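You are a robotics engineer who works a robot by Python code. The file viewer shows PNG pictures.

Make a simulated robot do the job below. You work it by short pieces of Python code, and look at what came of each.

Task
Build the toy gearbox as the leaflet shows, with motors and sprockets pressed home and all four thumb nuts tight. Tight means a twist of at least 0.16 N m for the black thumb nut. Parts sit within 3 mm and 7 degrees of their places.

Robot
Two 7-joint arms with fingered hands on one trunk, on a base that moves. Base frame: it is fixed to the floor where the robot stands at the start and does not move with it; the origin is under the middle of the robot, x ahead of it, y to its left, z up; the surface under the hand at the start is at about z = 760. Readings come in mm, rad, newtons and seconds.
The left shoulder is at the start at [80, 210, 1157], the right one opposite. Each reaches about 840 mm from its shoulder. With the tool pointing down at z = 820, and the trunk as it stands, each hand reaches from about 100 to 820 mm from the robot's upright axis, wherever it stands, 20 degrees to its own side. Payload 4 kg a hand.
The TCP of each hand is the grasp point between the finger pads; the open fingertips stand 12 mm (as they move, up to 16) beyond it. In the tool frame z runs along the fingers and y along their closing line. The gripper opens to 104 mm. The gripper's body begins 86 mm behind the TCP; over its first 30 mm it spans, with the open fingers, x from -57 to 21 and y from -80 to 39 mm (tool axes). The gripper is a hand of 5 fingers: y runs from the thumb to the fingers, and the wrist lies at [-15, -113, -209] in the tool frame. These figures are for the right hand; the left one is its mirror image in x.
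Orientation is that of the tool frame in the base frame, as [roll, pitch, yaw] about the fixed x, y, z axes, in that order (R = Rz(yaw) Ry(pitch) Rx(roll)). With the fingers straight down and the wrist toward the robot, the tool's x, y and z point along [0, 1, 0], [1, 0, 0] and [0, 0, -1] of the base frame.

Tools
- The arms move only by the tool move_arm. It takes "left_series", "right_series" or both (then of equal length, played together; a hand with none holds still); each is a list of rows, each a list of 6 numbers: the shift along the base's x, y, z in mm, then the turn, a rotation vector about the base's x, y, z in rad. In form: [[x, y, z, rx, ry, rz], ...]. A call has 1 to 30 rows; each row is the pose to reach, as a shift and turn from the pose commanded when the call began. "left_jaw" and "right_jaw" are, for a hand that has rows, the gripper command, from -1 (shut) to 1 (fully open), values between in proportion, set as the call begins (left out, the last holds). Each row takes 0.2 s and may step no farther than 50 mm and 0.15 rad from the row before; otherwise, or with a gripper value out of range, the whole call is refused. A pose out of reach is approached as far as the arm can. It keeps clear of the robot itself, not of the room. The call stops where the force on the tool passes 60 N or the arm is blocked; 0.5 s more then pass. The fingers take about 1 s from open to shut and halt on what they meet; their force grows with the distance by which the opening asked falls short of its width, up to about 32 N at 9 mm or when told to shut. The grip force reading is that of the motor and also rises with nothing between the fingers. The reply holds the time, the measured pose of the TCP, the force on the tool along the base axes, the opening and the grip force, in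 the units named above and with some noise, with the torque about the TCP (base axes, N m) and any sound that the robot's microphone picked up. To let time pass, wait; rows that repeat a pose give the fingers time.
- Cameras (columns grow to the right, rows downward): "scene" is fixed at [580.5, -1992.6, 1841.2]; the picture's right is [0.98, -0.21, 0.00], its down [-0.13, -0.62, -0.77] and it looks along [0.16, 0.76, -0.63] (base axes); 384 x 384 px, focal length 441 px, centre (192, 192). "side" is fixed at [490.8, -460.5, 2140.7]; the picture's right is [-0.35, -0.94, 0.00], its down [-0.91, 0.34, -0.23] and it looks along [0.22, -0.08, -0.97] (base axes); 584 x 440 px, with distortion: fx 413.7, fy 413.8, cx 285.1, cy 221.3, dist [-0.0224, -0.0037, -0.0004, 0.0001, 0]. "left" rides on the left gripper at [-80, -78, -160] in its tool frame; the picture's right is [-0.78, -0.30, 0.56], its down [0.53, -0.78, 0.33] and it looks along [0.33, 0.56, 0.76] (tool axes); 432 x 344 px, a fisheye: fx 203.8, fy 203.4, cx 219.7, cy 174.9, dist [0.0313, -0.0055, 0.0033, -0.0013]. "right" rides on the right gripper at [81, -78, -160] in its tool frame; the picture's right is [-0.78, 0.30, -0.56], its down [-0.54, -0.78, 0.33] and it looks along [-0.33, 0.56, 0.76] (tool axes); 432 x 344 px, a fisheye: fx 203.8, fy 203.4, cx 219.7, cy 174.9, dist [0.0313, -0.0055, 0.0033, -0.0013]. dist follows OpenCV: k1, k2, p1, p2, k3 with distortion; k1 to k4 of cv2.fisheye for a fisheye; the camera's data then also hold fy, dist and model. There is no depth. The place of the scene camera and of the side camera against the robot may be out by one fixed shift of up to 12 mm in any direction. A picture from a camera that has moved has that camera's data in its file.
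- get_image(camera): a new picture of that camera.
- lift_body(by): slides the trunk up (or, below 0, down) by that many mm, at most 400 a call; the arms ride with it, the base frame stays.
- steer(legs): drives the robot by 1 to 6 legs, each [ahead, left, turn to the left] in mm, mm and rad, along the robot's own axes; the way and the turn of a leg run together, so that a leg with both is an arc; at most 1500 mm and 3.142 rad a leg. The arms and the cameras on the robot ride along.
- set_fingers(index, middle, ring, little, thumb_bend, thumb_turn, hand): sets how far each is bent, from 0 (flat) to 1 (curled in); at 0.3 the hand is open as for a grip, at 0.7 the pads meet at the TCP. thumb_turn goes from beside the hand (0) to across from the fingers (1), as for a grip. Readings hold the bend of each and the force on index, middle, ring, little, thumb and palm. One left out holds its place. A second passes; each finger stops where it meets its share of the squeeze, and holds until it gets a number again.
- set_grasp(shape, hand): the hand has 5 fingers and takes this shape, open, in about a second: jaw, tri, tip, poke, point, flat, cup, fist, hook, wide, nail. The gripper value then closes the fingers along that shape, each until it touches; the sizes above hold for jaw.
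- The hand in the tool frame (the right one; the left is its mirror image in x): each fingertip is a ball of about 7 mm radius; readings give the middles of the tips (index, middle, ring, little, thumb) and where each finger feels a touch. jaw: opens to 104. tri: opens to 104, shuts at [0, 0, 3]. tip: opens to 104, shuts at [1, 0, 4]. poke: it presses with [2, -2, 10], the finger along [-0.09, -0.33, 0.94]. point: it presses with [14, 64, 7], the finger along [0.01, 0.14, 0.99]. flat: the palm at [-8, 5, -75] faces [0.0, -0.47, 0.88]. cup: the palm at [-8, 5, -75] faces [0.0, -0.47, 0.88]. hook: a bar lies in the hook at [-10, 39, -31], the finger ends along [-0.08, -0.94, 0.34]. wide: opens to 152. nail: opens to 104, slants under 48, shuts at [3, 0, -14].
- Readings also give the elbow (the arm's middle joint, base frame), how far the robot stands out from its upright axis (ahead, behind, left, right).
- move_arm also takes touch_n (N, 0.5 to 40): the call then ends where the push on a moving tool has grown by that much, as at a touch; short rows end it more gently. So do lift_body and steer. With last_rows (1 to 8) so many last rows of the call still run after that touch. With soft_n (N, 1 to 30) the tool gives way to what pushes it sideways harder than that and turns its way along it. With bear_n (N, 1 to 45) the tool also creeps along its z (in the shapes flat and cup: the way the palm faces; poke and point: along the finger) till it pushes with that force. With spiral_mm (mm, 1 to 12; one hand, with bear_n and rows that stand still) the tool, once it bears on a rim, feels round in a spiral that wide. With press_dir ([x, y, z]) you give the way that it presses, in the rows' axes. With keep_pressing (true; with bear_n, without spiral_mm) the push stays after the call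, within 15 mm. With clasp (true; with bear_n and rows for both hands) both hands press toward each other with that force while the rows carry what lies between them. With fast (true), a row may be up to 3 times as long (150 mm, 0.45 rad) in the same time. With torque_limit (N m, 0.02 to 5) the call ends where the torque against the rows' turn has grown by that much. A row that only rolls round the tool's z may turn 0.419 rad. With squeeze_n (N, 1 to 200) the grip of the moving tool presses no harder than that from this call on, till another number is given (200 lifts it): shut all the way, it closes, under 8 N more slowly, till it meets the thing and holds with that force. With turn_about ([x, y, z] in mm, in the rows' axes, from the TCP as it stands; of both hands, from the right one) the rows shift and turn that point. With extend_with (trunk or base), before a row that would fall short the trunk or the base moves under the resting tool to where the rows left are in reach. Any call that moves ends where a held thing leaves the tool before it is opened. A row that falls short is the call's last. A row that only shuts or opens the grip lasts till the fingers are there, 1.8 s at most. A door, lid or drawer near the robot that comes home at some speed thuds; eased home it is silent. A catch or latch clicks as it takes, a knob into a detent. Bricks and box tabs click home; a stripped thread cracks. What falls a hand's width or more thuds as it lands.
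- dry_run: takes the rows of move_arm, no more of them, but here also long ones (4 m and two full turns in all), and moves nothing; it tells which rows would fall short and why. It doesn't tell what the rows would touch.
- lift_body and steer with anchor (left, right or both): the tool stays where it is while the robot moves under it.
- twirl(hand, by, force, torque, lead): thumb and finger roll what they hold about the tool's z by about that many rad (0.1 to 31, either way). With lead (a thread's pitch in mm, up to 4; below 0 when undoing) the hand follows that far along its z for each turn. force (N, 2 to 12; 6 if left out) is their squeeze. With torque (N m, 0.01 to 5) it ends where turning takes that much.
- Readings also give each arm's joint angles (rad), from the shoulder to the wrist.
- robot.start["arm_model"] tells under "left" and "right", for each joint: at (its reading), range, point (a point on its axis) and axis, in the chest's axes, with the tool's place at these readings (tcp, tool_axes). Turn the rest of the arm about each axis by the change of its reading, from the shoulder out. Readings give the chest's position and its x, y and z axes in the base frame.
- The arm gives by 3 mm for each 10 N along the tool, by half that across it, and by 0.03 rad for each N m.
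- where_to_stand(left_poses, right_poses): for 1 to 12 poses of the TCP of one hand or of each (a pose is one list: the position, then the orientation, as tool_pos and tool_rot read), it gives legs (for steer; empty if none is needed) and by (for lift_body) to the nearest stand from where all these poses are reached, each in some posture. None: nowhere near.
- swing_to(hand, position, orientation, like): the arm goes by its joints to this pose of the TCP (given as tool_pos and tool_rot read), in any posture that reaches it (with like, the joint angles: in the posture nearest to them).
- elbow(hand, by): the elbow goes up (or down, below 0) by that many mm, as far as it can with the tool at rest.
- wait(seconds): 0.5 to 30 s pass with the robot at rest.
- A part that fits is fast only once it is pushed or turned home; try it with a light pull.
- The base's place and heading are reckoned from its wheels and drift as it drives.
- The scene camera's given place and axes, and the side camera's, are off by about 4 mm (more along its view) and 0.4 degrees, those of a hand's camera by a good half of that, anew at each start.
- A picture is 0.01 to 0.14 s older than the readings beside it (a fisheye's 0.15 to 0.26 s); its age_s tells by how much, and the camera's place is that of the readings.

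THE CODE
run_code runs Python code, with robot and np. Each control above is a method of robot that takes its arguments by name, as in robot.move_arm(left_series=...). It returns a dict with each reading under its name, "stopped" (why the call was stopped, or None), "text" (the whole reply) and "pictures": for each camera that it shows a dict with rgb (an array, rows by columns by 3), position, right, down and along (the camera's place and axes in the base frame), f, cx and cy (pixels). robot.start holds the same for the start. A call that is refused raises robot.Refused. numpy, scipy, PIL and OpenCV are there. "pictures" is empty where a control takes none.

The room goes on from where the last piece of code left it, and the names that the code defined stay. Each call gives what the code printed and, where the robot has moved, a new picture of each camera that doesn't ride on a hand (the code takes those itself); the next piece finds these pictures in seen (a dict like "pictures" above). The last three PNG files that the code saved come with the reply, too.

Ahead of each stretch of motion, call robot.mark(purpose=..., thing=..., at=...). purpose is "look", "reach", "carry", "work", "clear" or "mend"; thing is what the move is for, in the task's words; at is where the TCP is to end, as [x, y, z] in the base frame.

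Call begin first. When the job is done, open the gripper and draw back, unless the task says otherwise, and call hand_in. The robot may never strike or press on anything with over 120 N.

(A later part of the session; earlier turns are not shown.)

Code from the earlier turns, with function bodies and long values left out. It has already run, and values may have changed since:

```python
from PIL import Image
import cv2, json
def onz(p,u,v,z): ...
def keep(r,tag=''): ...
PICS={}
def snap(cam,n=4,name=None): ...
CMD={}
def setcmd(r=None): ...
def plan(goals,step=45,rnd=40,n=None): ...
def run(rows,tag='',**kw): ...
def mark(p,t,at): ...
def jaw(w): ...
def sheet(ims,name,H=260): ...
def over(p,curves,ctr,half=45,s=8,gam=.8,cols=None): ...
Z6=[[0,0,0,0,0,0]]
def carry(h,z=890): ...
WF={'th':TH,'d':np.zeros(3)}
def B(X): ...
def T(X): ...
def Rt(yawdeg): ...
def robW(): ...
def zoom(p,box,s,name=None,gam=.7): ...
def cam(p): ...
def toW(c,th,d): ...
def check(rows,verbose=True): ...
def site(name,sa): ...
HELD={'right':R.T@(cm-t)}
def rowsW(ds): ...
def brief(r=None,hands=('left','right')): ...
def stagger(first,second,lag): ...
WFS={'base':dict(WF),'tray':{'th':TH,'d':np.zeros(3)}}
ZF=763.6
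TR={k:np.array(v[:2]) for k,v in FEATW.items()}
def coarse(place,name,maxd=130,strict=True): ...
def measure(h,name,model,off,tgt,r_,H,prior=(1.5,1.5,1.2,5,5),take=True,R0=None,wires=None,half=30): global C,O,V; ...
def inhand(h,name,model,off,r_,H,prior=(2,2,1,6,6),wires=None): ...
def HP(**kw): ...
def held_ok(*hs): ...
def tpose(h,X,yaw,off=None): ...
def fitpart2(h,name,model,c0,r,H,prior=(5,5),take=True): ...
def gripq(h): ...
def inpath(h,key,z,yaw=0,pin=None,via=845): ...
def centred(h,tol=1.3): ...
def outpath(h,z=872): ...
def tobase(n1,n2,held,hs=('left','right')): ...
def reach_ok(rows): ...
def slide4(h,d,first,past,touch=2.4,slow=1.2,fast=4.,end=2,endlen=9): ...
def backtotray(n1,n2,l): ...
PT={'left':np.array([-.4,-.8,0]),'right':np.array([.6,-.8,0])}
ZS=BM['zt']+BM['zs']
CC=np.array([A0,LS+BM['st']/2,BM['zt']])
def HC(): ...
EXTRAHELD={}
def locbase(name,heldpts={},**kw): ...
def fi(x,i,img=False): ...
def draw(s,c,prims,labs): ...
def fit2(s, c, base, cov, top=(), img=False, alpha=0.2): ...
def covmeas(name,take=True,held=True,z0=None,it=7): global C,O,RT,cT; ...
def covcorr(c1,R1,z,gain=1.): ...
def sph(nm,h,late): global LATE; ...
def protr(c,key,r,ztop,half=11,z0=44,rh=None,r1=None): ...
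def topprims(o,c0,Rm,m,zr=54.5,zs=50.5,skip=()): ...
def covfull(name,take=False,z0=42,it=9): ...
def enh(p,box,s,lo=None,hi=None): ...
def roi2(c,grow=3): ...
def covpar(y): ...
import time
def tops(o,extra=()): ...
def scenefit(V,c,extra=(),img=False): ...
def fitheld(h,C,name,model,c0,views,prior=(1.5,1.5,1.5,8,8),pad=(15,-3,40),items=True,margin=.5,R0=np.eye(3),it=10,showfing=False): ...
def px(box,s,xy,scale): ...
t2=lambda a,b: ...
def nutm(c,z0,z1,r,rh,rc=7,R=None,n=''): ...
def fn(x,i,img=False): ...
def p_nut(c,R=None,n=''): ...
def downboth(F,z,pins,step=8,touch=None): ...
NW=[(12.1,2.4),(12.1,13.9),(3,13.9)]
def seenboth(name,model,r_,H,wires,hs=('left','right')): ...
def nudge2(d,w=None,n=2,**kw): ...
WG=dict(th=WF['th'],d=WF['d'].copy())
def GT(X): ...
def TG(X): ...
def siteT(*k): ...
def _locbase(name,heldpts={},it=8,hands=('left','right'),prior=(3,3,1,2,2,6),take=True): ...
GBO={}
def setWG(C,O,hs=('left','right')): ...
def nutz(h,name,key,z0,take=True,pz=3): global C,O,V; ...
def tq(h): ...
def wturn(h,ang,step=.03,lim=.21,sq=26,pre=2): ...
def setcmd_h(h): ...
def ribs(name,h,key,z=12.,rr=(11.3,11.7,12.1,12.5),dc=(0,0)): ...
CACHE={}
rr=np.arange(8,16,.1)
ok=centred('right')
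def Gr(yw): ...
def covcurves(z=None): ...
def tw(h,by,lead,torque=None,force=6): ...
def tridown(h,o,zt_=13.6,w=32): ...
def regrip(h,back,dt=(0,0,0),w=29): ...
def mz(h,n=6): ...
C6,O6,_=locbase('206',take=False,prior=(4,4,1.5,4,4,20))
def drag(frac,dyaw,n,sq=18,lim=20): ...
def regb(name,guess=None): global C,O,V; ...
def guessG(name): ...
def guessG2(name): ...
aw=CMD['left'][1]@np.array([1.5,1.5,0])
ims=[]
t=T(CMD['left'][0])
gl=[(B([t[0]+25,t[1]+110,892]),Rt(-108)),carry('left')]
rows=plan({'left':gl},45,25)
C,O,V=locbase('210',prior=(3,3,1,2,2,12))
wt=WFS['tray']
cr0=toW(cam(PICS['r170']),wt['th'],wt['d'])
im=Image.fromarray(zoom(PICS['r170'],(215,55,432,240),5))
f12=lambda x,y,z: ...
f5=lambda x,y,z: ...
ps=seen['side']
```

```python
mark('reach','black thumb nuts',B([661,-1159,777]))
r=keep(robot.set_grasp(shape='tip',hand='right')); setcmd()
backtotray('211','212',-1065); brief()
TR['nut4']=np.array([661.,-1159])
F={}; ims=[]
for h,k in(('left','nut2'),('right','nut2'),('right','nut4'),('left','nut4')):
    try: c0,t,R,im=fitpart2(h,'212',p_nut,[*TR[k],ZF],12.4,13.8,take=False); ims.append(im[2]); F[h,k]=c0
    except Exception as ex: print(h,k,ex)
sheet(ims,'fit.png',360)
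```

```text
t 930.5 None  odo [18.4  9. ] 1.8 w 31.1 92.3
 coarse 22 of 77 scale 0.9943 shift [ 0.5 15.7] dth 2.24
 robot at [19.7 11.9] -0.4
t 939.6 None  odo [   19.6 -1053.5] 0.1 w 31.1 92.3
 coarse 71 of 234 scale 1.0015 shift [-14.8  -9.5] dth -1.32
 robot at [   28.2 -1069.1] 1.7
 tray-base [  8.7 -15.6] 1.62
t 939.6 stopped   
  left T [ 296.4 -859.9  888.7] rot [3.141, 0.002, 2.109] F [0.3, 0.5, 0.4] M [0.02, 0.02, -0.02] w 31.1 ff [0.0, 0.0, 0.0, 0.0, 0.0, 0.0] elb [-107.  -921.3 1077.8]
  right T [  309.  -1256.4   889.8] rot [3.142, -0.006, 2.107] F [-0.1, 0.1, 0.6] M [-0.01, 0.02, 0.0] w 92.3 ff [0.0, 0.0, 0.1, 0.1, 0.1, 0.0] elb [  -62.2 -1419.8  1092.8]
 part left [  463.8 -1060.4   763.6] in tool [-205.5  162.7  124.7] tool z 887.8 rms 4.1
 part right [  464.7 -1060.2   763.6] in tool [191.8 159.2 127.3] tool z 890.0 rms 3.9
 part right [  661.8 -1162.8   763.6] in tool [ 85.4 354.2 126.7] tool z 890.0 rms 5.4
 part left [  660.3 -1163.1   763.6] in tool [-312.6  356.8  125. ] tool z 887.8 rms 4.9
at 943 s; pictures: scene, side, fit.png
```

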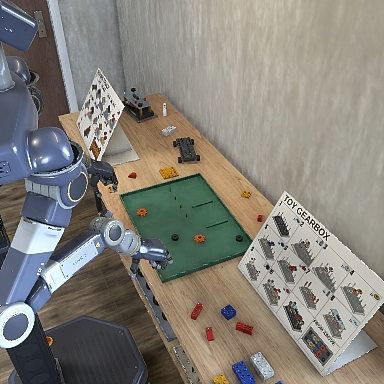

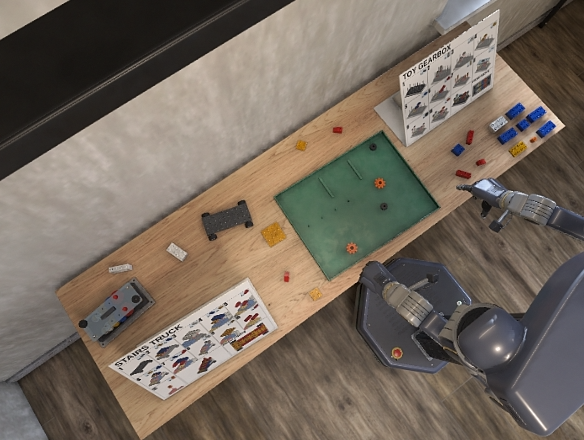

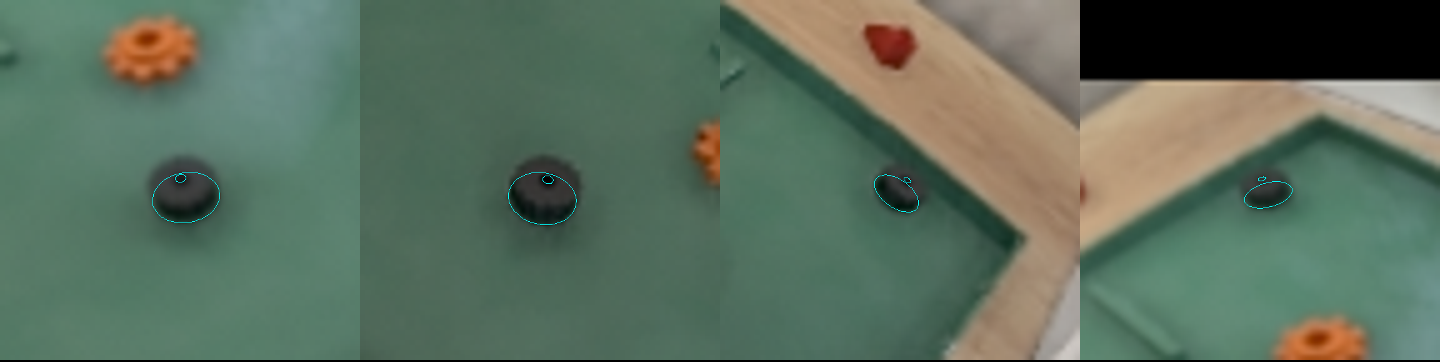

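```python
g0=robot.get_image(camera='side'); a=snap('side',4,'s213a'); time.sleep(2); b=snap('side',4,'s213b'); g1=robot.get_image(camera='side'); print(g0['taken'],g1['taken'],g1['text'][:200])
D=np.abs(a['rgb']-b['rgb']).mean(2); D0=np.abs(cv2.GaussianBlur(PICS['s199']['rgb']-b['rgb'],(0,0),.7)).mean(2)
Image.fromarray(np.concatenate([(D*10).clip(0,255),(D0*6).clip(0,255)],1).astype(np.uint8)).save('fit.png')
zoom(b,(60,240,180,360),6,'fit2.png')
```

```text
taken
at 951 s; pictures: fit.png, fit2.png
```

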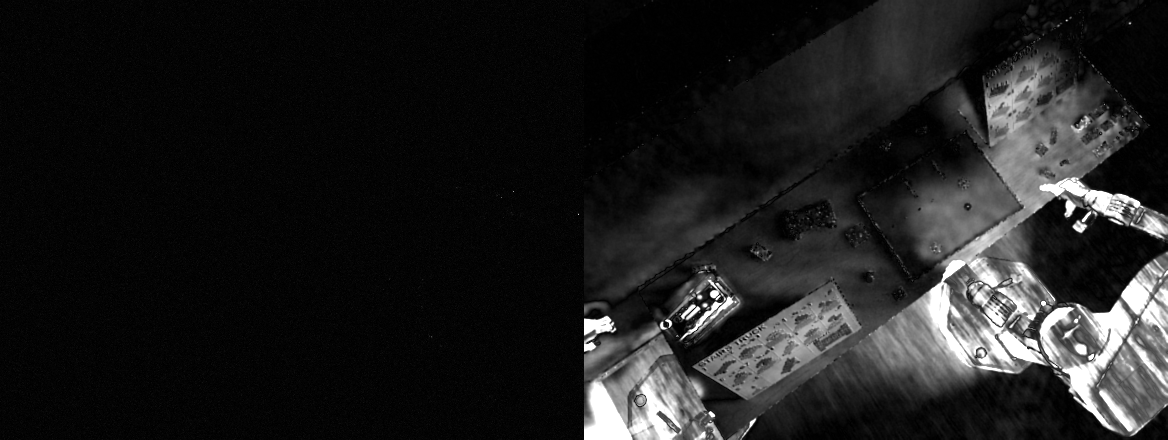

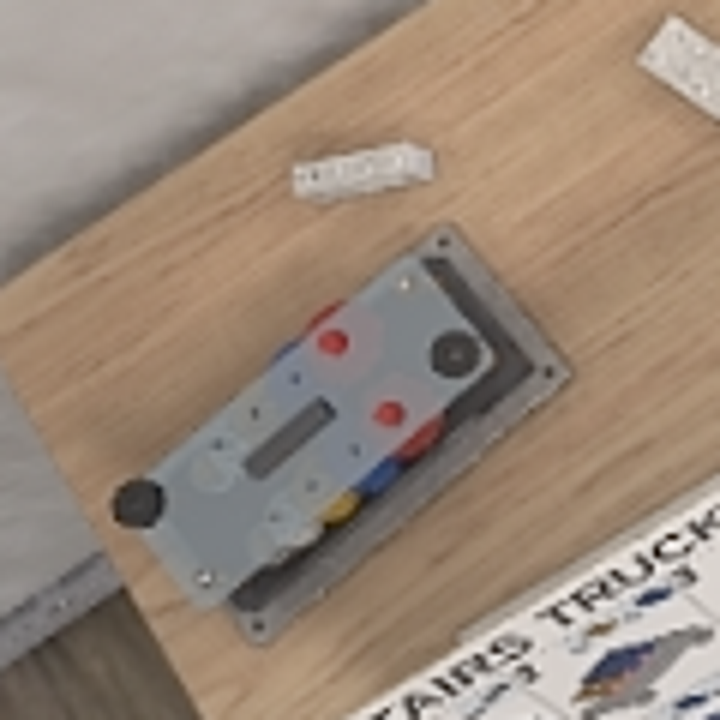

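```python
TR['nut2']=np.array([464.2,-1060.3]); TR['nut4']=np.array([661.2,-1162.9])
G={'left':inpath('left','nut2',803,-30,PT['left']),'right':inpath('right','nut4',803,35,PT['right'])}
rows=plan(G,42,30); print(len(rows['left'])); dm=check(rows); assert reach_ok(rows) and dm>25
mark('reach','black thumb nuts',G['right'][-1][0]); r=run(rows,left_jaw=jaw(35),right_jaw=jaw(34)); brief()
F={}; ims=[]
for h,k in(('left','nut2'),('right','nut4')):
    F[h]=fitpart2(h,'214',p_nut,[*TR[k],ZF],12.4,13.8); ims+=F[h][3]; gripq(h)
sheet(ims,'fit.png',420)
```

```text
12
left leaf/wall/table [281.7 341.9 169.4] ik 0.0 elbow [ 112.6 -845.1  984.7]
right leaf/wall/table [568.2 144.  170.3] ik 0.0 elbow [  282.3 -1200.3  1049.7]
arm-arm 61
t 956.5 stopped   
  left T [  465.7 -1058.1   801.9] rot [3.14, -0.003, 1.567] F [0.4, -0.2, -0.2] M [-0.03, -0.03, 0.01] w 31.1 ff [0.1, 0.0, 0.0, 0.0, 0.1, 0.1] elb [ 108.5 -843.6  983.3]
  right T [  663.  -1163.7   803.1] rot [3.141, -0.001, 2.694] F [0.3, 0.3, 0.4] M [-0.01, 0.0, 0.07] w 33.8 ff [0.1, 0.0, 0.0, 0.0, 0.0, 0.0] elb [  281.9 -1188.6  1051.6]
 part left [  464.9 -1060.5   763.6] in tool [-2.8  1.  37.7] tool z 801.3 rms 2.6
  left w 31.1 F 0.1 0.1 tips [ 0.  24.1  3.6] [ -0.8 -24.6   2.5] mid [-0.4 -0.2  3. ] touch None None
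 part right [  660.6 -1164.4   763.6] in tool [ 1.2 -2.1 39.9] tool z 803.5 rms 3.6
  right w 33.8 F 0.1 0.0 tips [ 0.1 23.7  4.5] [  0.3 -24.8   2.5] mid [ 0.2 -0.6  3.5] touch None None
at 957 s; pictures: scene, side, fit.png
```

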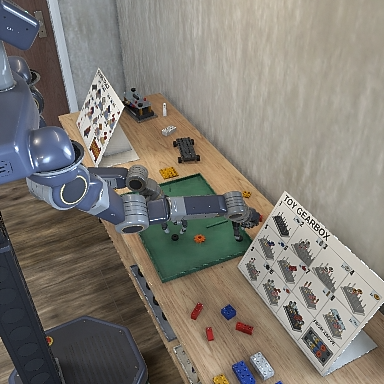

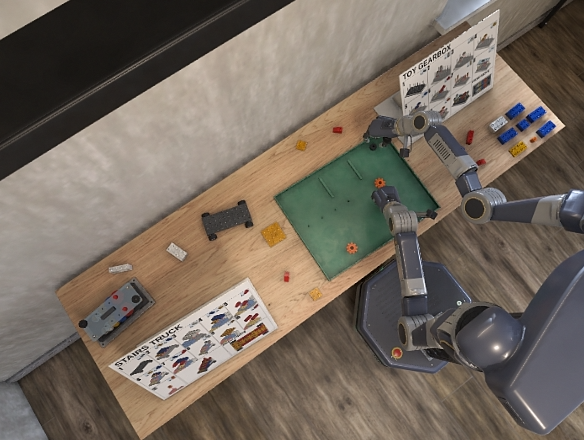

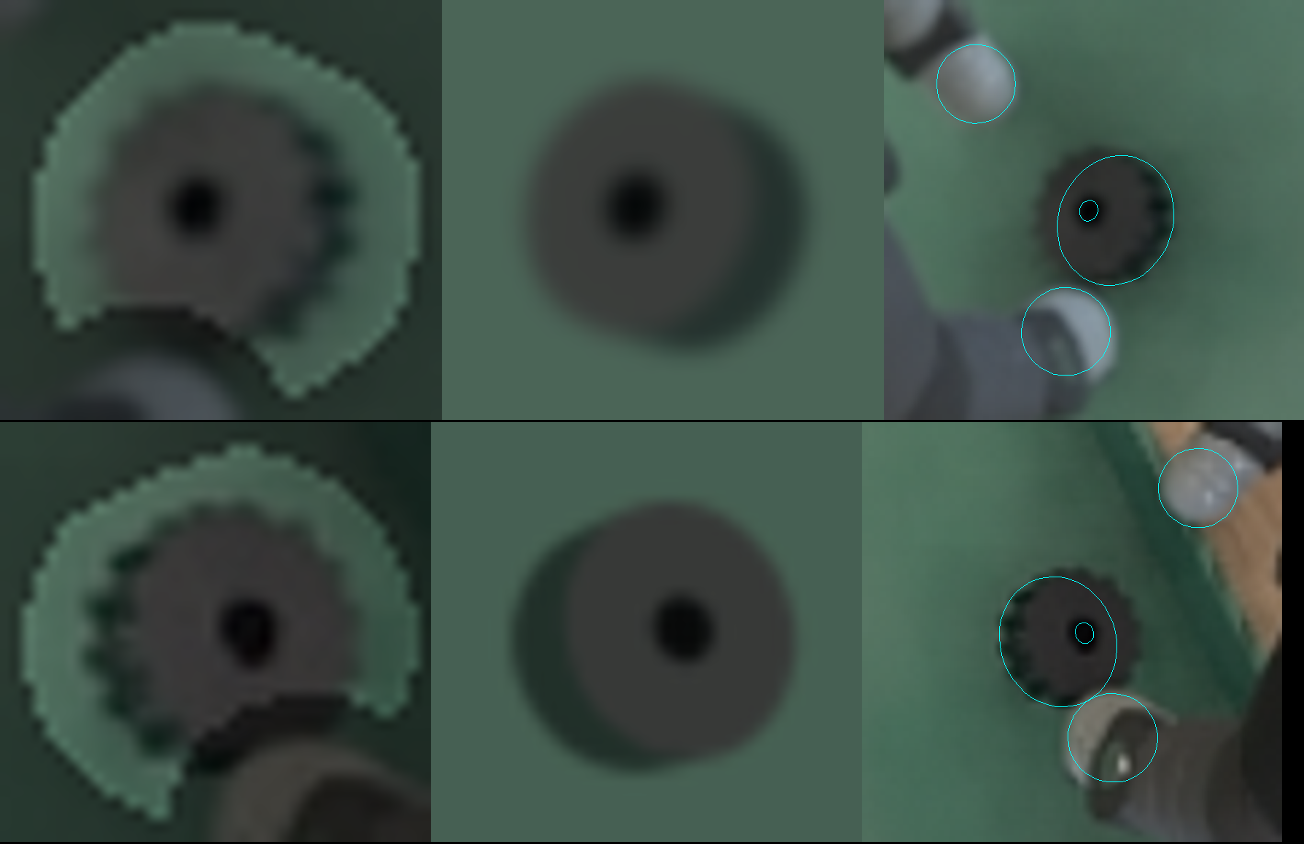

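```python
PN={'left':np.array([-.1,-.4,0]),'right':np.array([.6,-.6,0])}
r=downboth(F,ZF+13.2,PN,touch=3)
o=seenboth('215',p_nut,12.4,14,NW)
```

```text
{'left': array([ -0. ,  -3. , -24.5]), 'right': array([ -1.6,  -0.3, -26.7])}
t 958.2 stopped   
  left T [  463.7 -1061.7   776.7] rot [3.14, -0.003, 1.567] F [0.0, 0.6, 0.3] M [0.0, -0.02, 0.0] w 31.1 ff [0.0, 0.0, 0.0, 0.0, 0.0, 0.0] elb [ 109.3 -842.3  983.1]
  right T [  662.3 -1163.6   776.9] rot [3.141, -0.001, 2.694] F [-0.9, -0.4, 0.4] M [-0.03, 0.02, 0.0] w 33.8 ff [0.0, 0.0, 0.1, 0.0, 0.1, 0.0] elb [  284.3 -1197.   1052.2]
 in hand left [-0.6 -1.7 12.7] tilt deg [-0. -0.] rms 2.6 [0.3 0.3 0.1 0.5 0.5]
  left w 31.1 F 0.0 0.0 tips [ 0.  24.1  3.6] [ -0.8 -24.6   2.5] mid [-0.4 -0.2  3. ] touch None None
 in hand right [ 0.1 -1.3 13.3] tilt deg [-0.  0.] rms 4.0 [0.2 0.2 0.1 0.5 0.5]
  right w 33.8 F 0.0 0.1 tips [ 0.1 23.7  4.5] [  0.3 -24.8   2.5] mid [ 0.2 -0.6  3.5] touch None None
at 958 s; pictures: scene, side, fit.png
```

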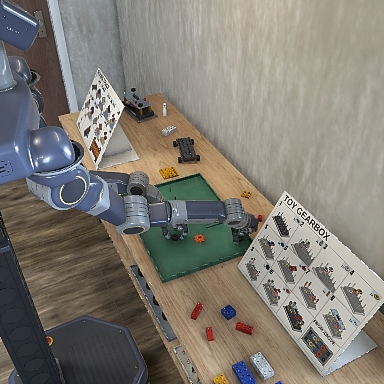

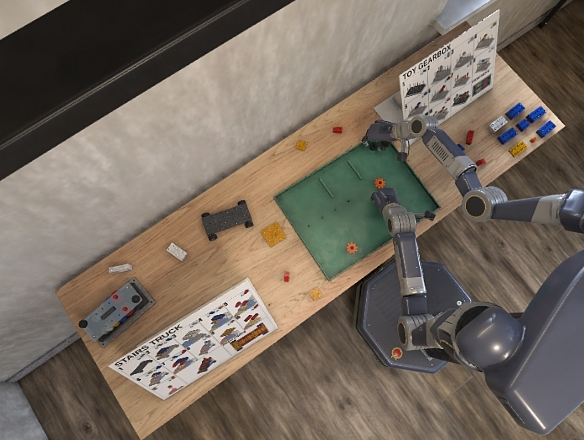

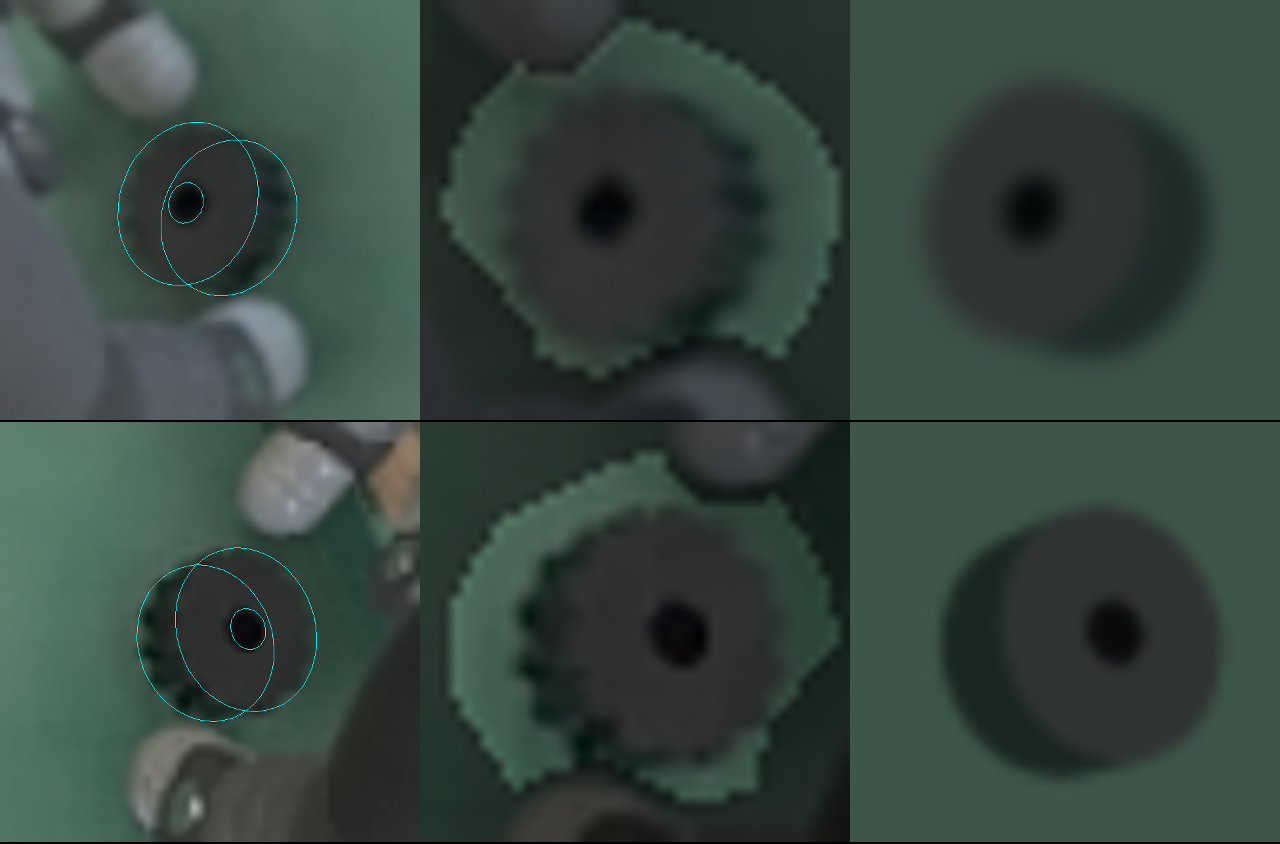

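```python
r=run({'left':[np.r_[CMD['left'][1]@np.array([0,-.5,-.4]),0,0,0]]*4,'right':[Z6]*4},left_jaw=-1,right_jaw=-1,squeeze_n=4.5); brief()
ok=[(gripq(h),centred(h))[1] for h in('left','right')]; assert all(ok); held_ok('left','right')
mark('carry','black thumb nuts',B([464,-1060,806]))
r=run({h:rowsW([[0,0,z] for z in(2,7,15,24,30)]) for h in('left','right')}); held_ok('left','right')
ims=[]
for h,z in(('left',13),('right',13.3)):
    gripq(h); centred(h); snap(h,4,h[0]+'216'); HELD[h],im=inhand(h,'216',p_nut,(0,-.4,z),12.4,14,prior=(2,2,.3,5,5),wires=NW); ims+=im
sheet(ims,'fit.png',420)
```

```text
Traceback (most recent call last):
  File "code307", line 1, in <module>
    r=run({'left':[np.r_[CMD['left'][1]@np.array([0,-.5,-.4]),0,0,0]]*4,'right':[Z6]*4},left_jaw=-1,right_jaw=-1,squeeze_n=4.5); brief()
  File "code10", line 31, in run
    r=keep(robot.move_arm(**{h+'_series':np.asarray(v,float).tolist() for h,v in rows.items()},**kw),tag)
           ~~~~~~~~~~~~~~^^^^^^^^^^^^^^^^^^^^^^^^^^^^^^^^^^^^^^^^^^^^^^^^^^^^^^^^^^^^^^^^^^^^^^^^^^^
Refused: a row must be a list of 6 entries
at 958 s; pictures: none, as the robot has not moved
```

```python
r=run({'left':[np.r_[CMD['left'][1]@np.array([0,-.5,-.4]),0,0,0]]*4,'right':[[0]*6]*4},left_jaw=-1,right_jaw=-1,squeeze_n=4.5); brief()
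ok=[(gripq(h),centred(h))[1] for h in('left','right')]; assert all(ok); held_ok('left','right')
mark('carry','black thumb nuts',B([464,-1060,806]))
r=run({h:rowsW([[0,0,z] for z in(2,7,15,24,30)]) for h in('left','right')}); held_ok('left','right')
ims=[]
for h,z in(('left',13),('right',13.3)):
    gripq(h); centred(h); snap(h,4,h[0]+'216'); HELD[h],im=inhand(h,'216',p_nut,(0,-.4,z),12.4,14,prior=(2,2,.3,5,5),wires=NW); ims+=im
sheet(ims,'fit.png',420)
```

```text
t 959.8 stopped   
  left T [  463.5 -1061.7   776.7] rot [3.14, -0.003, 1.567] F [-0.3, -0.1, 0.3] M [0.03, 0.0, 0.01] w 21.2 ff [4.8, 0.0, 0.1, 0.1, 4.7, 0.0] elb [ 109.3 -842.3  983.1]
  right T [  662.4 -1163.5   777.3] rot [3.141, -0.001, 2.694] F [-0.1, -0.8, 0.7] M [-0.03, 0.0, 0.0] w 19.9 ff [4.9, 0.1, 0.0, 0.0, 4.8, 0.0] elb [  284.3 -1197.   1052.2]
  left w 21.2 F 4.8 4.7 tips [ 0.2 16.5  3.8] [ -0.3 -17.4   2.6] mid [-0.  -0.4  3.2] touch [-0.3, 11.7, 3.4] [-0.5, -12.2, 2.4]
  touch offset -0.35
  right w 19.9 F 4.9 4.8 tips [-0.2 18.4  3.9] [  0.6 -16.3   2.8] mid [0.2 1.  3.3] touch [0.1, 14.0, 4.4] [0.0, -10.6, 3.3]
  touch offset -0.15
 held [('left', 21.2, 4.8, 4.7), ('right', 19.9, 4.9, 4.8)]
 held [('left', 21.2, 4.9, 4.8), ('right', 20.6, 4.6, 4.7)]
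  left w 21.2 F 4.9 4.8 tips [ 0.2 16.5  3.8] [ -0.3 -17.4   2.6] mid [-0.  -0.4  3.2] touch [0.3, 11.6, 4.5] [-1.0, -12.7, 3.0]
  touch offset -0.3
 in hand left [ 0.7 -0.1 13.1] tilt deg [1.9 1.2] rms 3.6 [0.4 0.5 0.3 4.  3.7]
  right w 20.6 F 4.6 4.7 tips [-0.2 18.4  3.9] [  0.5 -16.5   3.2] mid [0.1 0.9 3.5] touch [0.4, 13.5, 4.3] [0.3, -10.6, 3.5]
  touch offset 0.2
 in hand right [-0.6  1.6 13.4] tilt deg [ 3.  -1.1] rms 4.7 [0.4 0.4 0.3 3.9 3.6]
at 961 s; pictures: scene, side, fit.png
```

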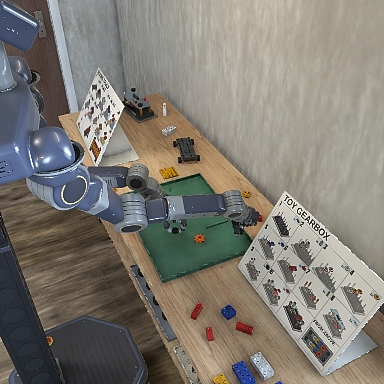

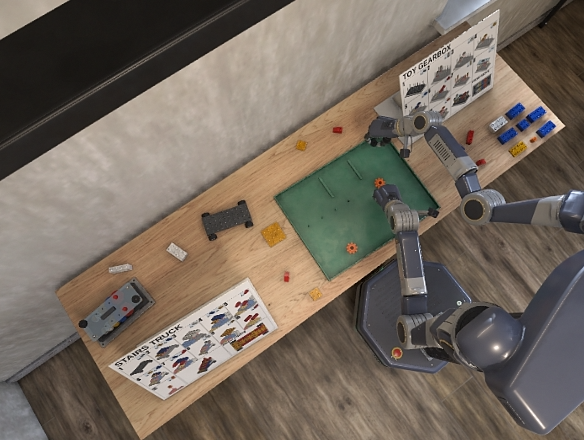

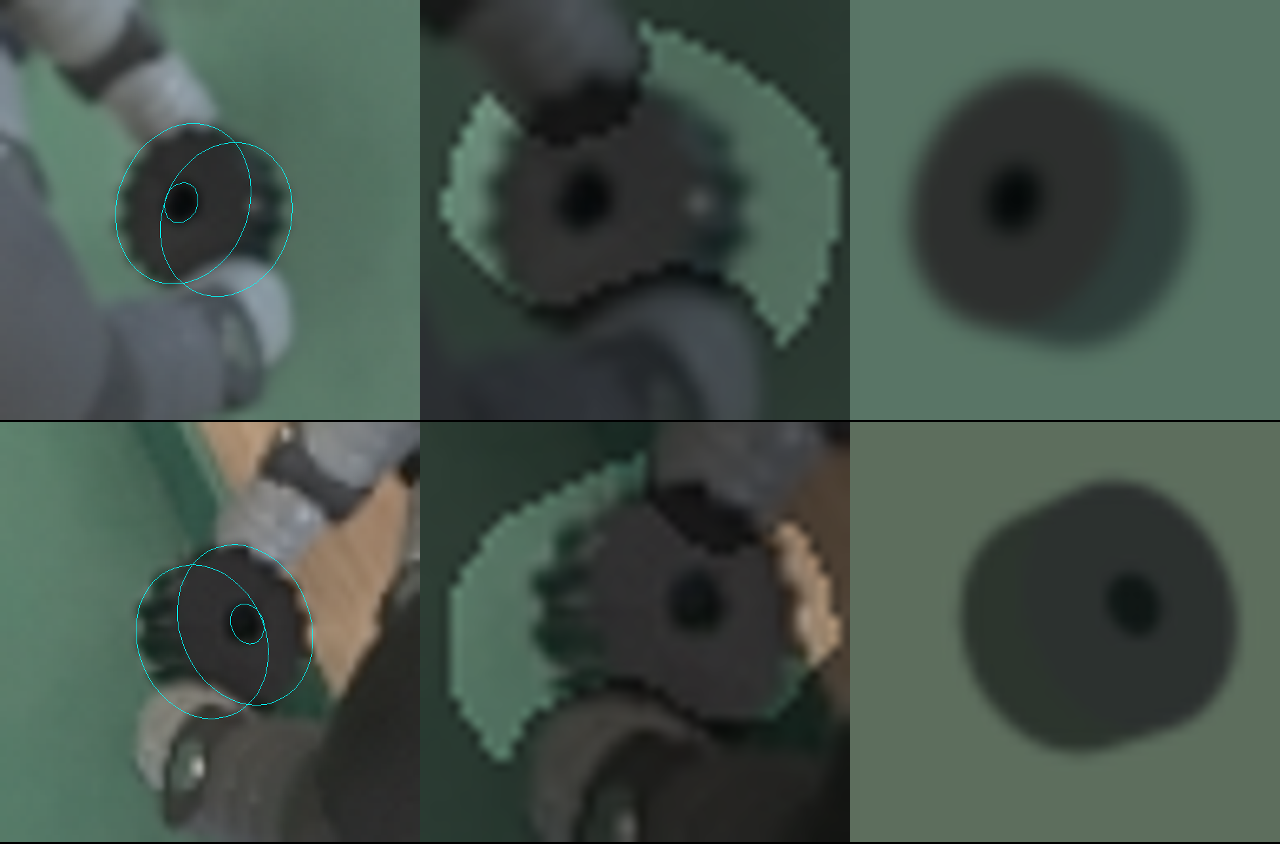

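```python
HELD['left']=np.array([.2,-.3,12.9]); HELD['right']=np.array([0,1.2,13.3]); GB0=dict(GBO)
def arrive(name,held):
    global C,O,V
    coarse('base',name); WG.update(th=WF['th']+GB0['th'],d=B(GB0['d']))
    C,O,V=locbase(name,held,take=False,prior=(4,4,1,2,2,12)); setWG(C,O); q=robW(); print(' robot',q[:2],round(np.degrees(q[2]),1))
rows=plan({h:outpath(h) for h in('left','right')},42,30); check(rows); assert reach_ok(rows)
mark('carry','black thumb nuts',B([680,-150,860])); r=run(rows); held_ok('left','right')
tobase('217','218',HP(left=(12.4,14),right=(12.4,14))); brief()
sheet([im for h in('left','right') for im in(V[h].I,scenefit(V[h],C[h],img=True))],'fit.png',380)
```

```text
left leaf/wall/table [275.2 345.  170. ] ik 0.0 elbow [-104.4 -913.4 1075.7]
right leaf/wall/table [568.2 150.6 170.3] ik 0.0 elbow [  -72.1 -1403.7  1087. ]
arm-arm 46
 held [('left', 21.2, 4.8, 4.6), ('right', 20.6, 4.8, 4.6)]
t 970.2 None  odo [27.3  3.7] -0.4 w 20.2 20.9
 held [('left', 20.2, 4.2, 4.2), ('right', 20.9, 4.8, 4.8)]
 coarse 36 of 129 scale 0.9969 shift [23.6 -8.5] dth 0.94
 robot at [45.2 23. ] -2.5
t 973.8 None  odo [489.6 297.7] -74.4 w 20.1 21.0
 held [('left', 20.1, 4.6, 4.6), ('right', 21.0, 4.7, 4.5)]
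  left w 20.1 F 4.6 4.6 tips [-0.1 16.9  4.5] [ -1.1 -17.9   3.4] mid [-0.6 -0.5  4. ] touch [0.8, 12.1, 3.7] [-0.6, -11.1, 2.4]
  right w 21.0 F 4.7 4.5 tips [ 0.1 17.1  3.9] [ -0.1 -17.2   3.1] mid [ 0.  -0.   3.5] touch [0.1, 12.5, 4.0] [0.2, -10.7, 2.5]
 coarse 502 of 896 scale 1.0038 shift [-7.2 -3. ] dth -1.02
 robot at [490.  299.1] -73.4
 loc left [ 1.  -1.2  0.8  3.6 -1.4 -5.4] rms 6.4 sd [0.08, 0.22, 0.23]
 loc right [ 0.5 -1.7 -0.1  1.3  1.1 -6.6] rms 7.4 sd [0.12, 0.12, 0.15]
 gearbox moved [ 8.5 33.7 -0. ] deg 6.02
 robot [490.  299.1] -73.4
t 973.8 stopped   
  left T [763.1  89.7 889.6] rot [3.14, 0.003, 0.824] F [0.4, -0.1, -0.2] M [0.02, -0.02, -0.01] w 20.1 ff [4.6, 0.0, 0.0, 0.0, 4.6, 0.0] elb [ 598.8  461.8 1073.9]
  right T [379.2 -24.1 891.2] rot [3.141, -0.003, 0.826] F [0.9, -1.0, 0.1] M [-0.02, 0.0, -0.01] w 21.0 ff [4.7, 0.0, 0.0, 0.0, 4.5, 0.1] elb [ 124.6  292.2 1090.1]
at 974 s; pictures: scene, side, fit.png
```

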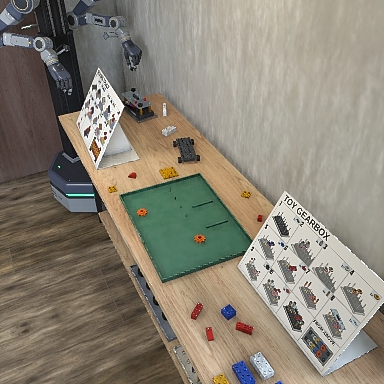

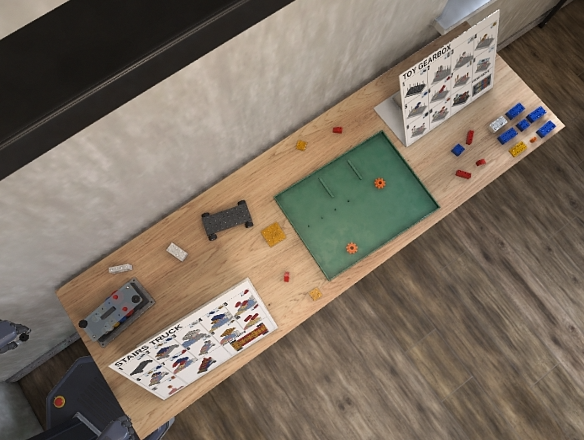

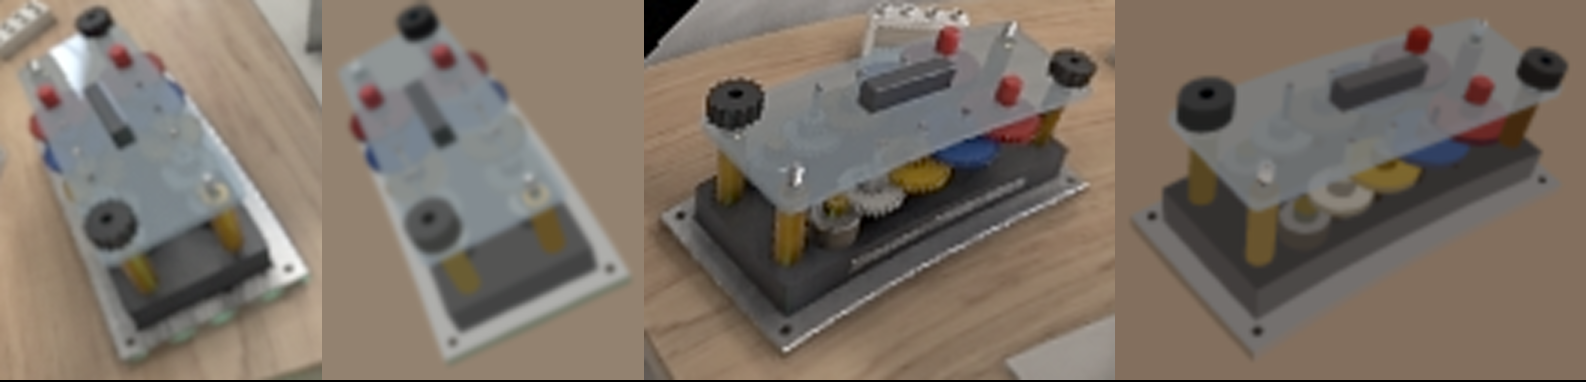

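```python
sL=siteT('stud1',1); sR=siteT('stud0',-1); print(sL,sR)
def lin2(s,zb,yaw): 
    return [(B([745,-20,893]),Rt((yaw-72)/2)),tpose('left',[s[0]+2,s[1]+18,868],yaw),tpose('left',[s[0],s[1],zb],yaw)]
def rin2(s,zb,yaw): 
    return [(B((530,-25,893)),Rt(yaw*.6-29)),tpose('right',[s[0]-18,s[1]+4,868],yaw),tpose('right',[s[0],s[1],zb],yaw)]
for yl in(-60,-80,-100,-120):
    ra=plan({'left':lin2(sL,ZS+5,yl)},42,30); print('L',yl,end=' '); check(ra)
    out=[]
    for yr in(0,-10,-20,-30,-40,-50):
        rb=plan({'right':rin2(sR,ZS+5,yr)},42,30); rows=stagger(ra,rb,len(ra['left'])); out.append((yr,round(check(rows,False))))
    print('   ',out)
for yr in(10,0,-10,-20,-30): print('R',yr,end=' '); check(plan({'right':rin2(sR,ZS+5,yr)},42,30))
```

```text
[ 722.1 -222.3  788.7] [655.  -61.4 788.7]
L -60 left leaf/wall/table [ 64.   53.1 170.2] ik 0.0 elbow [ 765.2  166.3 1015. ]
arm-arm 164
    [(0, 12), (-10, 14), (-20, 16), (-30, 17), (-40, 10), (-50, -9)]
L -80 left leaf/wall/table [ 77.2  53.7 170. ] ik 0.0 elbow [ 761.1  183.2 1007.4]
arm-arm 168
    [(0, 22), (-10, 29), (-20, 30), (-30, 31), (-40, 23), (-50, 4)]
L -100 left leaf/wall/table [102.1  54.3 169.9] ik 0.0 elbow [ 759.2  181.4 1007.7]
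arm-arm 176
    [(0, 8), (-10, 8), (-20, 8), (-30, 9), (-40, 10), (-50, 12)]
L -120 left leaf/wall/table [137.5  39.7 169.9] ik 0.0 elbow [ 761.2  163.1 1015.7]
arm-arm 185
    [(0, 10), (-10, 11), (-20, 12), (-30, 13), (-40, 15), (-50, 17)]
R 10 right leaf/wall/table [  9.7 161.  170.1] ik 0.0 elbow [404.9 161.5 999.7]
arm-arm 94
R 0 right leaf/wall/table [ 21.2 160.2 169.9] ik 0.0 elbow [378.  165.3 992. ]
arm-arm 101
R -10 right leaf/wall/table [ 24.7 161.  169.5] ik 0.0 elbow [354.9 167.4 987.6]
arm-arm 85
R -20 right leaf/wall/table [ 27.  163.3 169.7] ik 0.0 elbow [337.5 168.3 985.5]
arm-arm 68
R -30 right leaf/wall/table [ 25.  167.1 169.4] ik 0.0 elbow [326.6 168.7 984.7]
arm-arm 54
at 974 s; pictures: none, as the robot has not moved
```

```python
G=lin2(sL,ZS+5,-80); rows=plan({'left':G},42,30); assert reach_ok(rows)
mark('carry','black thumb nut',G[-1][0]); r=run(rows); brief(hands=('left',)); held_ok('left','right'); gripq('left')
EXTRAHELD.update(HP(right=(12.4,14)))
sg=site('stud1',1)
cm,Rm=measure('left','219',p_nut,HELD['left'],np.r_[sg[:2],ZS],12.4,14,prior=(.8,.8,.6,.5,.5),wires=NW)
sheet([over(C['left'],covcurves(),CC+[5,-60,45],half=62,s=6,gam=.6)],'fit2.png',744)
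```

```text
t 976.5 stopped   
  left T [ 724.2 -223.5  857. ] rot [-3.137, -0.002, 0.708] F [-0.6, 0.4, -0.3] M [0.03, -0.01, 0.01] w 19.9 ff [4.6, 0.1, 0.0, 0.0, 4.7, 0.0] elb [ 766.1  183.3 1010.1]
 held [('left', 19.9, 4.6, 4.7), ('right', 21.0, 4.6, 4.6)]
  left w 19.9 F 4.6 4.7 tips [-0.2 16.   4.5] [ -1.1 -17.9   3.4] mid [-0.7 -0.9  4. ] touch [0.5, 12.0, 4.2] [-1.4, -11.8, 2.5]
 loc left [-1.3  0.1  0.4 -0.4 -9.1  0.1] rms 5.0 sd [0.04, 0.07, 0.08]
 loc right [-1.1 -0.6 -1.4 -1.3 -1.2 -5.3] rms 7.1 sd [0.13, 0.12, 0.14]
 off target [ 0.7 -0.3  4.8] axis tilt deg [-0.5 -0.3] in tool [ 0.5 -0.5 13.5] rms [5.4 5.2] sd [0.26, 0.28, 0.39]
at 976 s; pictures: scene, side, fit.png, fit2.png
```

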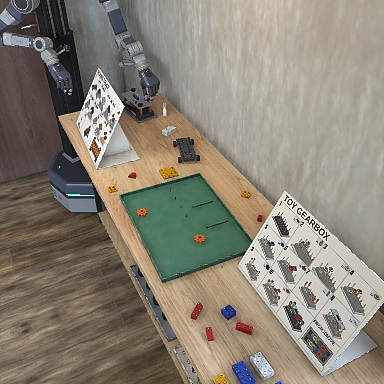

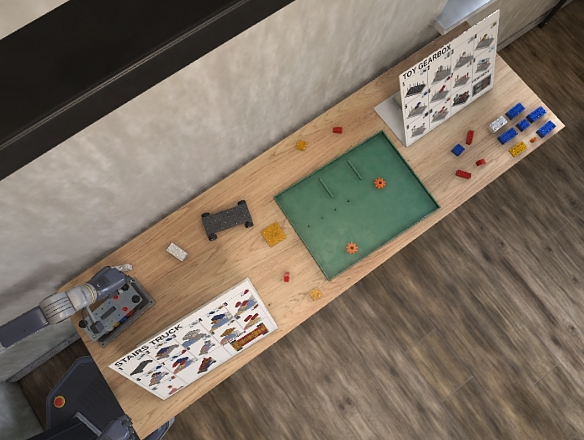

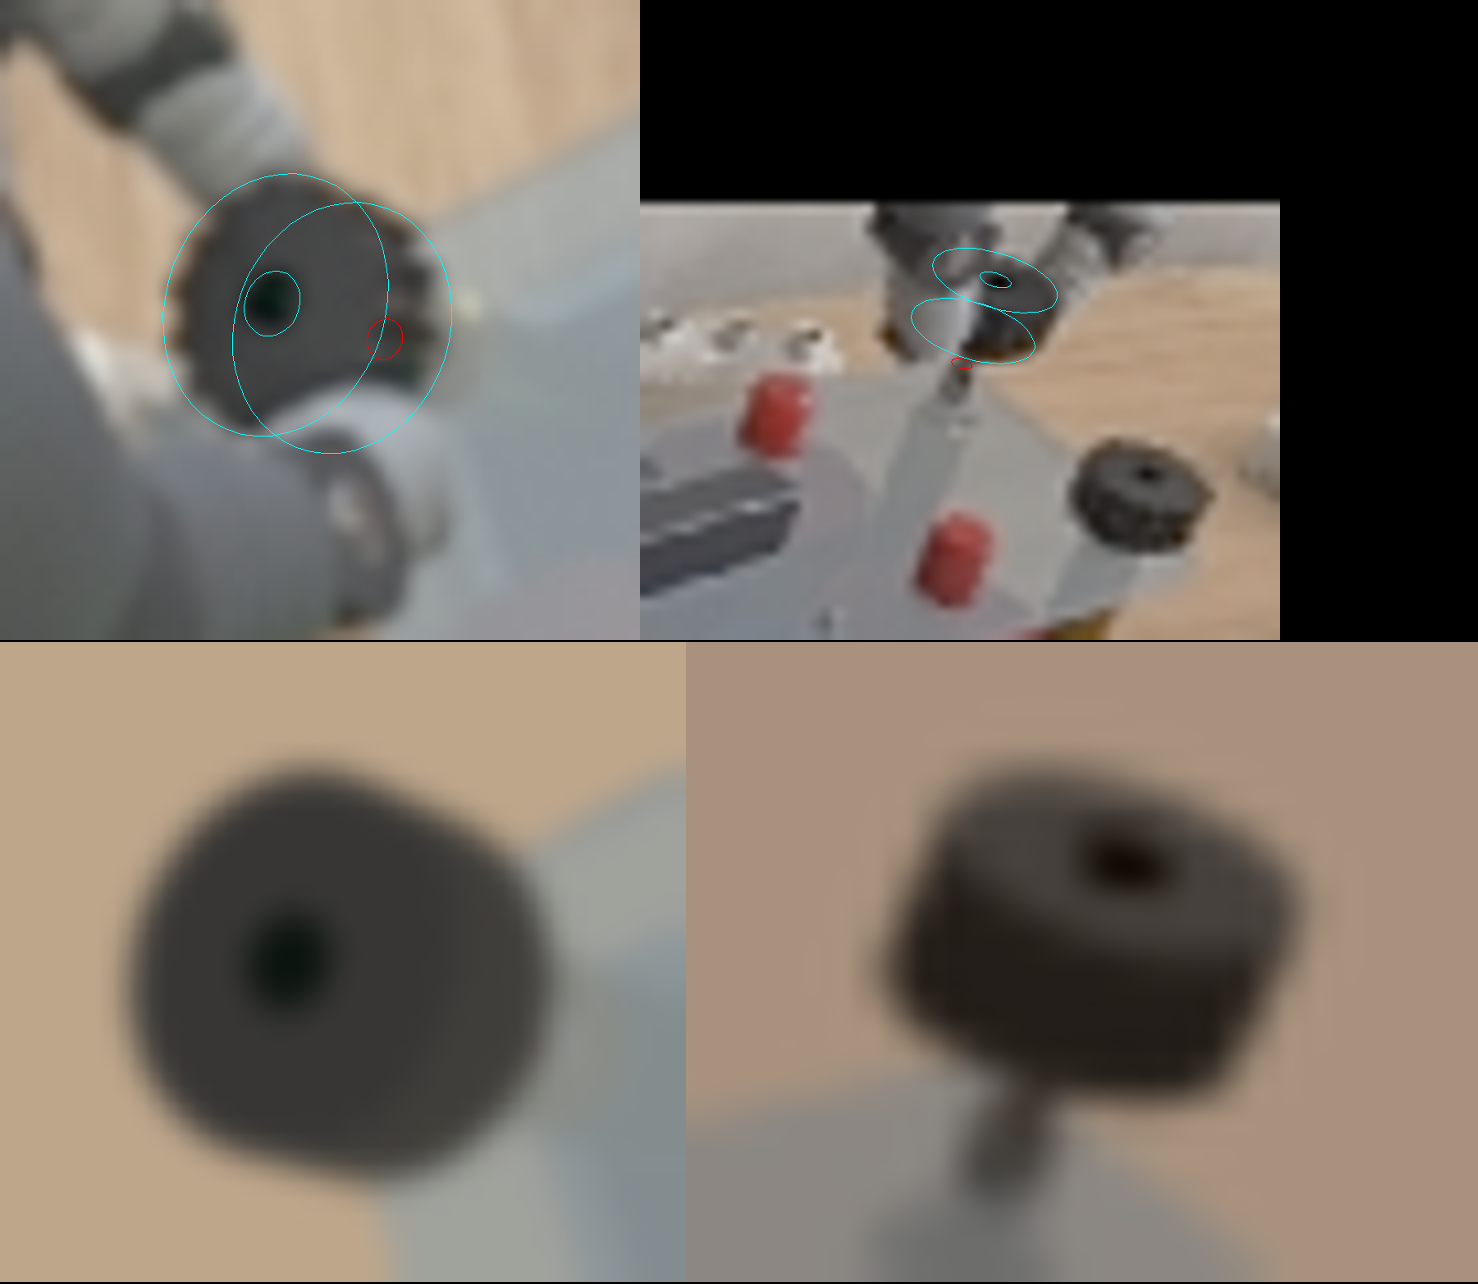

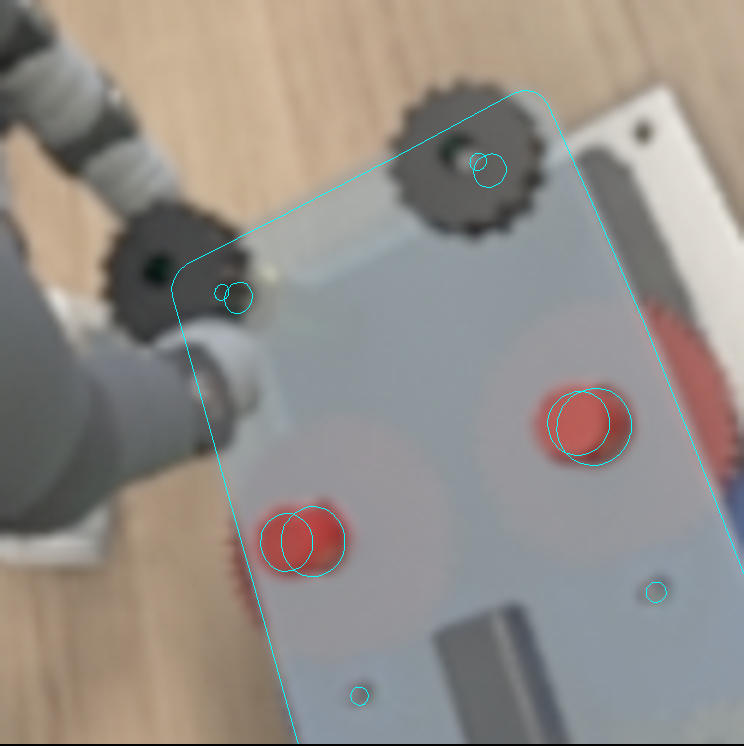

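```python
mark('carry','black thumb nut',B([sL[0],sL[1],849]))
w=slide4('left',(-.3,-.2),cm[2]-ZS,5.5,touch=2.2,slow=1.,end=1.2); tq('left')
cm,Rm=measure('left','220',p_nut,HELD['left'],np.r_[sg[:2],ZS],12.4,14,prior=(1,1,1.,.5,.5),wires=NW); gripq('right')
```

```text
t 979.0 stopped stopped in row 10 (left hand): the force on the tool changed by as muc  
  left T [ 724.6 -222.6  850. ] rot [-3.137, -0.002, 0.708] F [-0.8, 0.3, 0.9] M [-0.01, -0.02, -0.04] w 17.5 ff [4.3, 0.0, 0.0, 0.0, 4.7, 0.0] elb [ 766.8  184.1 1007.5]
  went 7.0 past tip 2.2 of 5.5
  left w 17.5 F 4.3 4.7 tips [-0.2 16.   4.5] [ -0.5 -19.6   3.3] mid [-0.3 -1.8  3.9] touch [-0.2, 11.6, 4.0] [-0.9, -13.8, 3.6]
  F tool [-0.4 -0.8 -0.9] M tool [-0.021, 0.009, 0.04] ff [4.3, 0.0, 0.0, 0.0, 4.7, 0.0] 
  tips [[-0.2, 16.0, 4.5], [8.5, -3.2, -56.2], [-0.5, -19.6, 3.3]] 
  touch [[-0.2, 11.6, 4.0], None, [-0.9, -13.8, 3.6]]
 loc left [-1.4 -0.5  0.5 -5.3 -6.3 -0.9] rms 5.0 sd [0.05, 0.07, 0.12]
 loc right [-1.2 -0.5 -1.6 -1.8 -2.1 -5. ] rms 7.0 sd [0.12, 0.11, 0.12]
 off target [ 1.9 -0.9 -3.9] axis tilt deg [-0.4  0.1] in tool [ 1.6 -0.2 14.7] rms [5.8 6. ] sd [0.28, 0.29, 0.43]
  right w 19.6 F 4.0 4.0 tips [-0.2 18.   4.4] [ -0.1 -17.2   3.1] mid [-0.2  0.4  3.8] touch [-0.2, 14.0, 3.9] [-0.7, -11.0, 2.8]
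at 979 s; pictures: scene, side, fit.png
```

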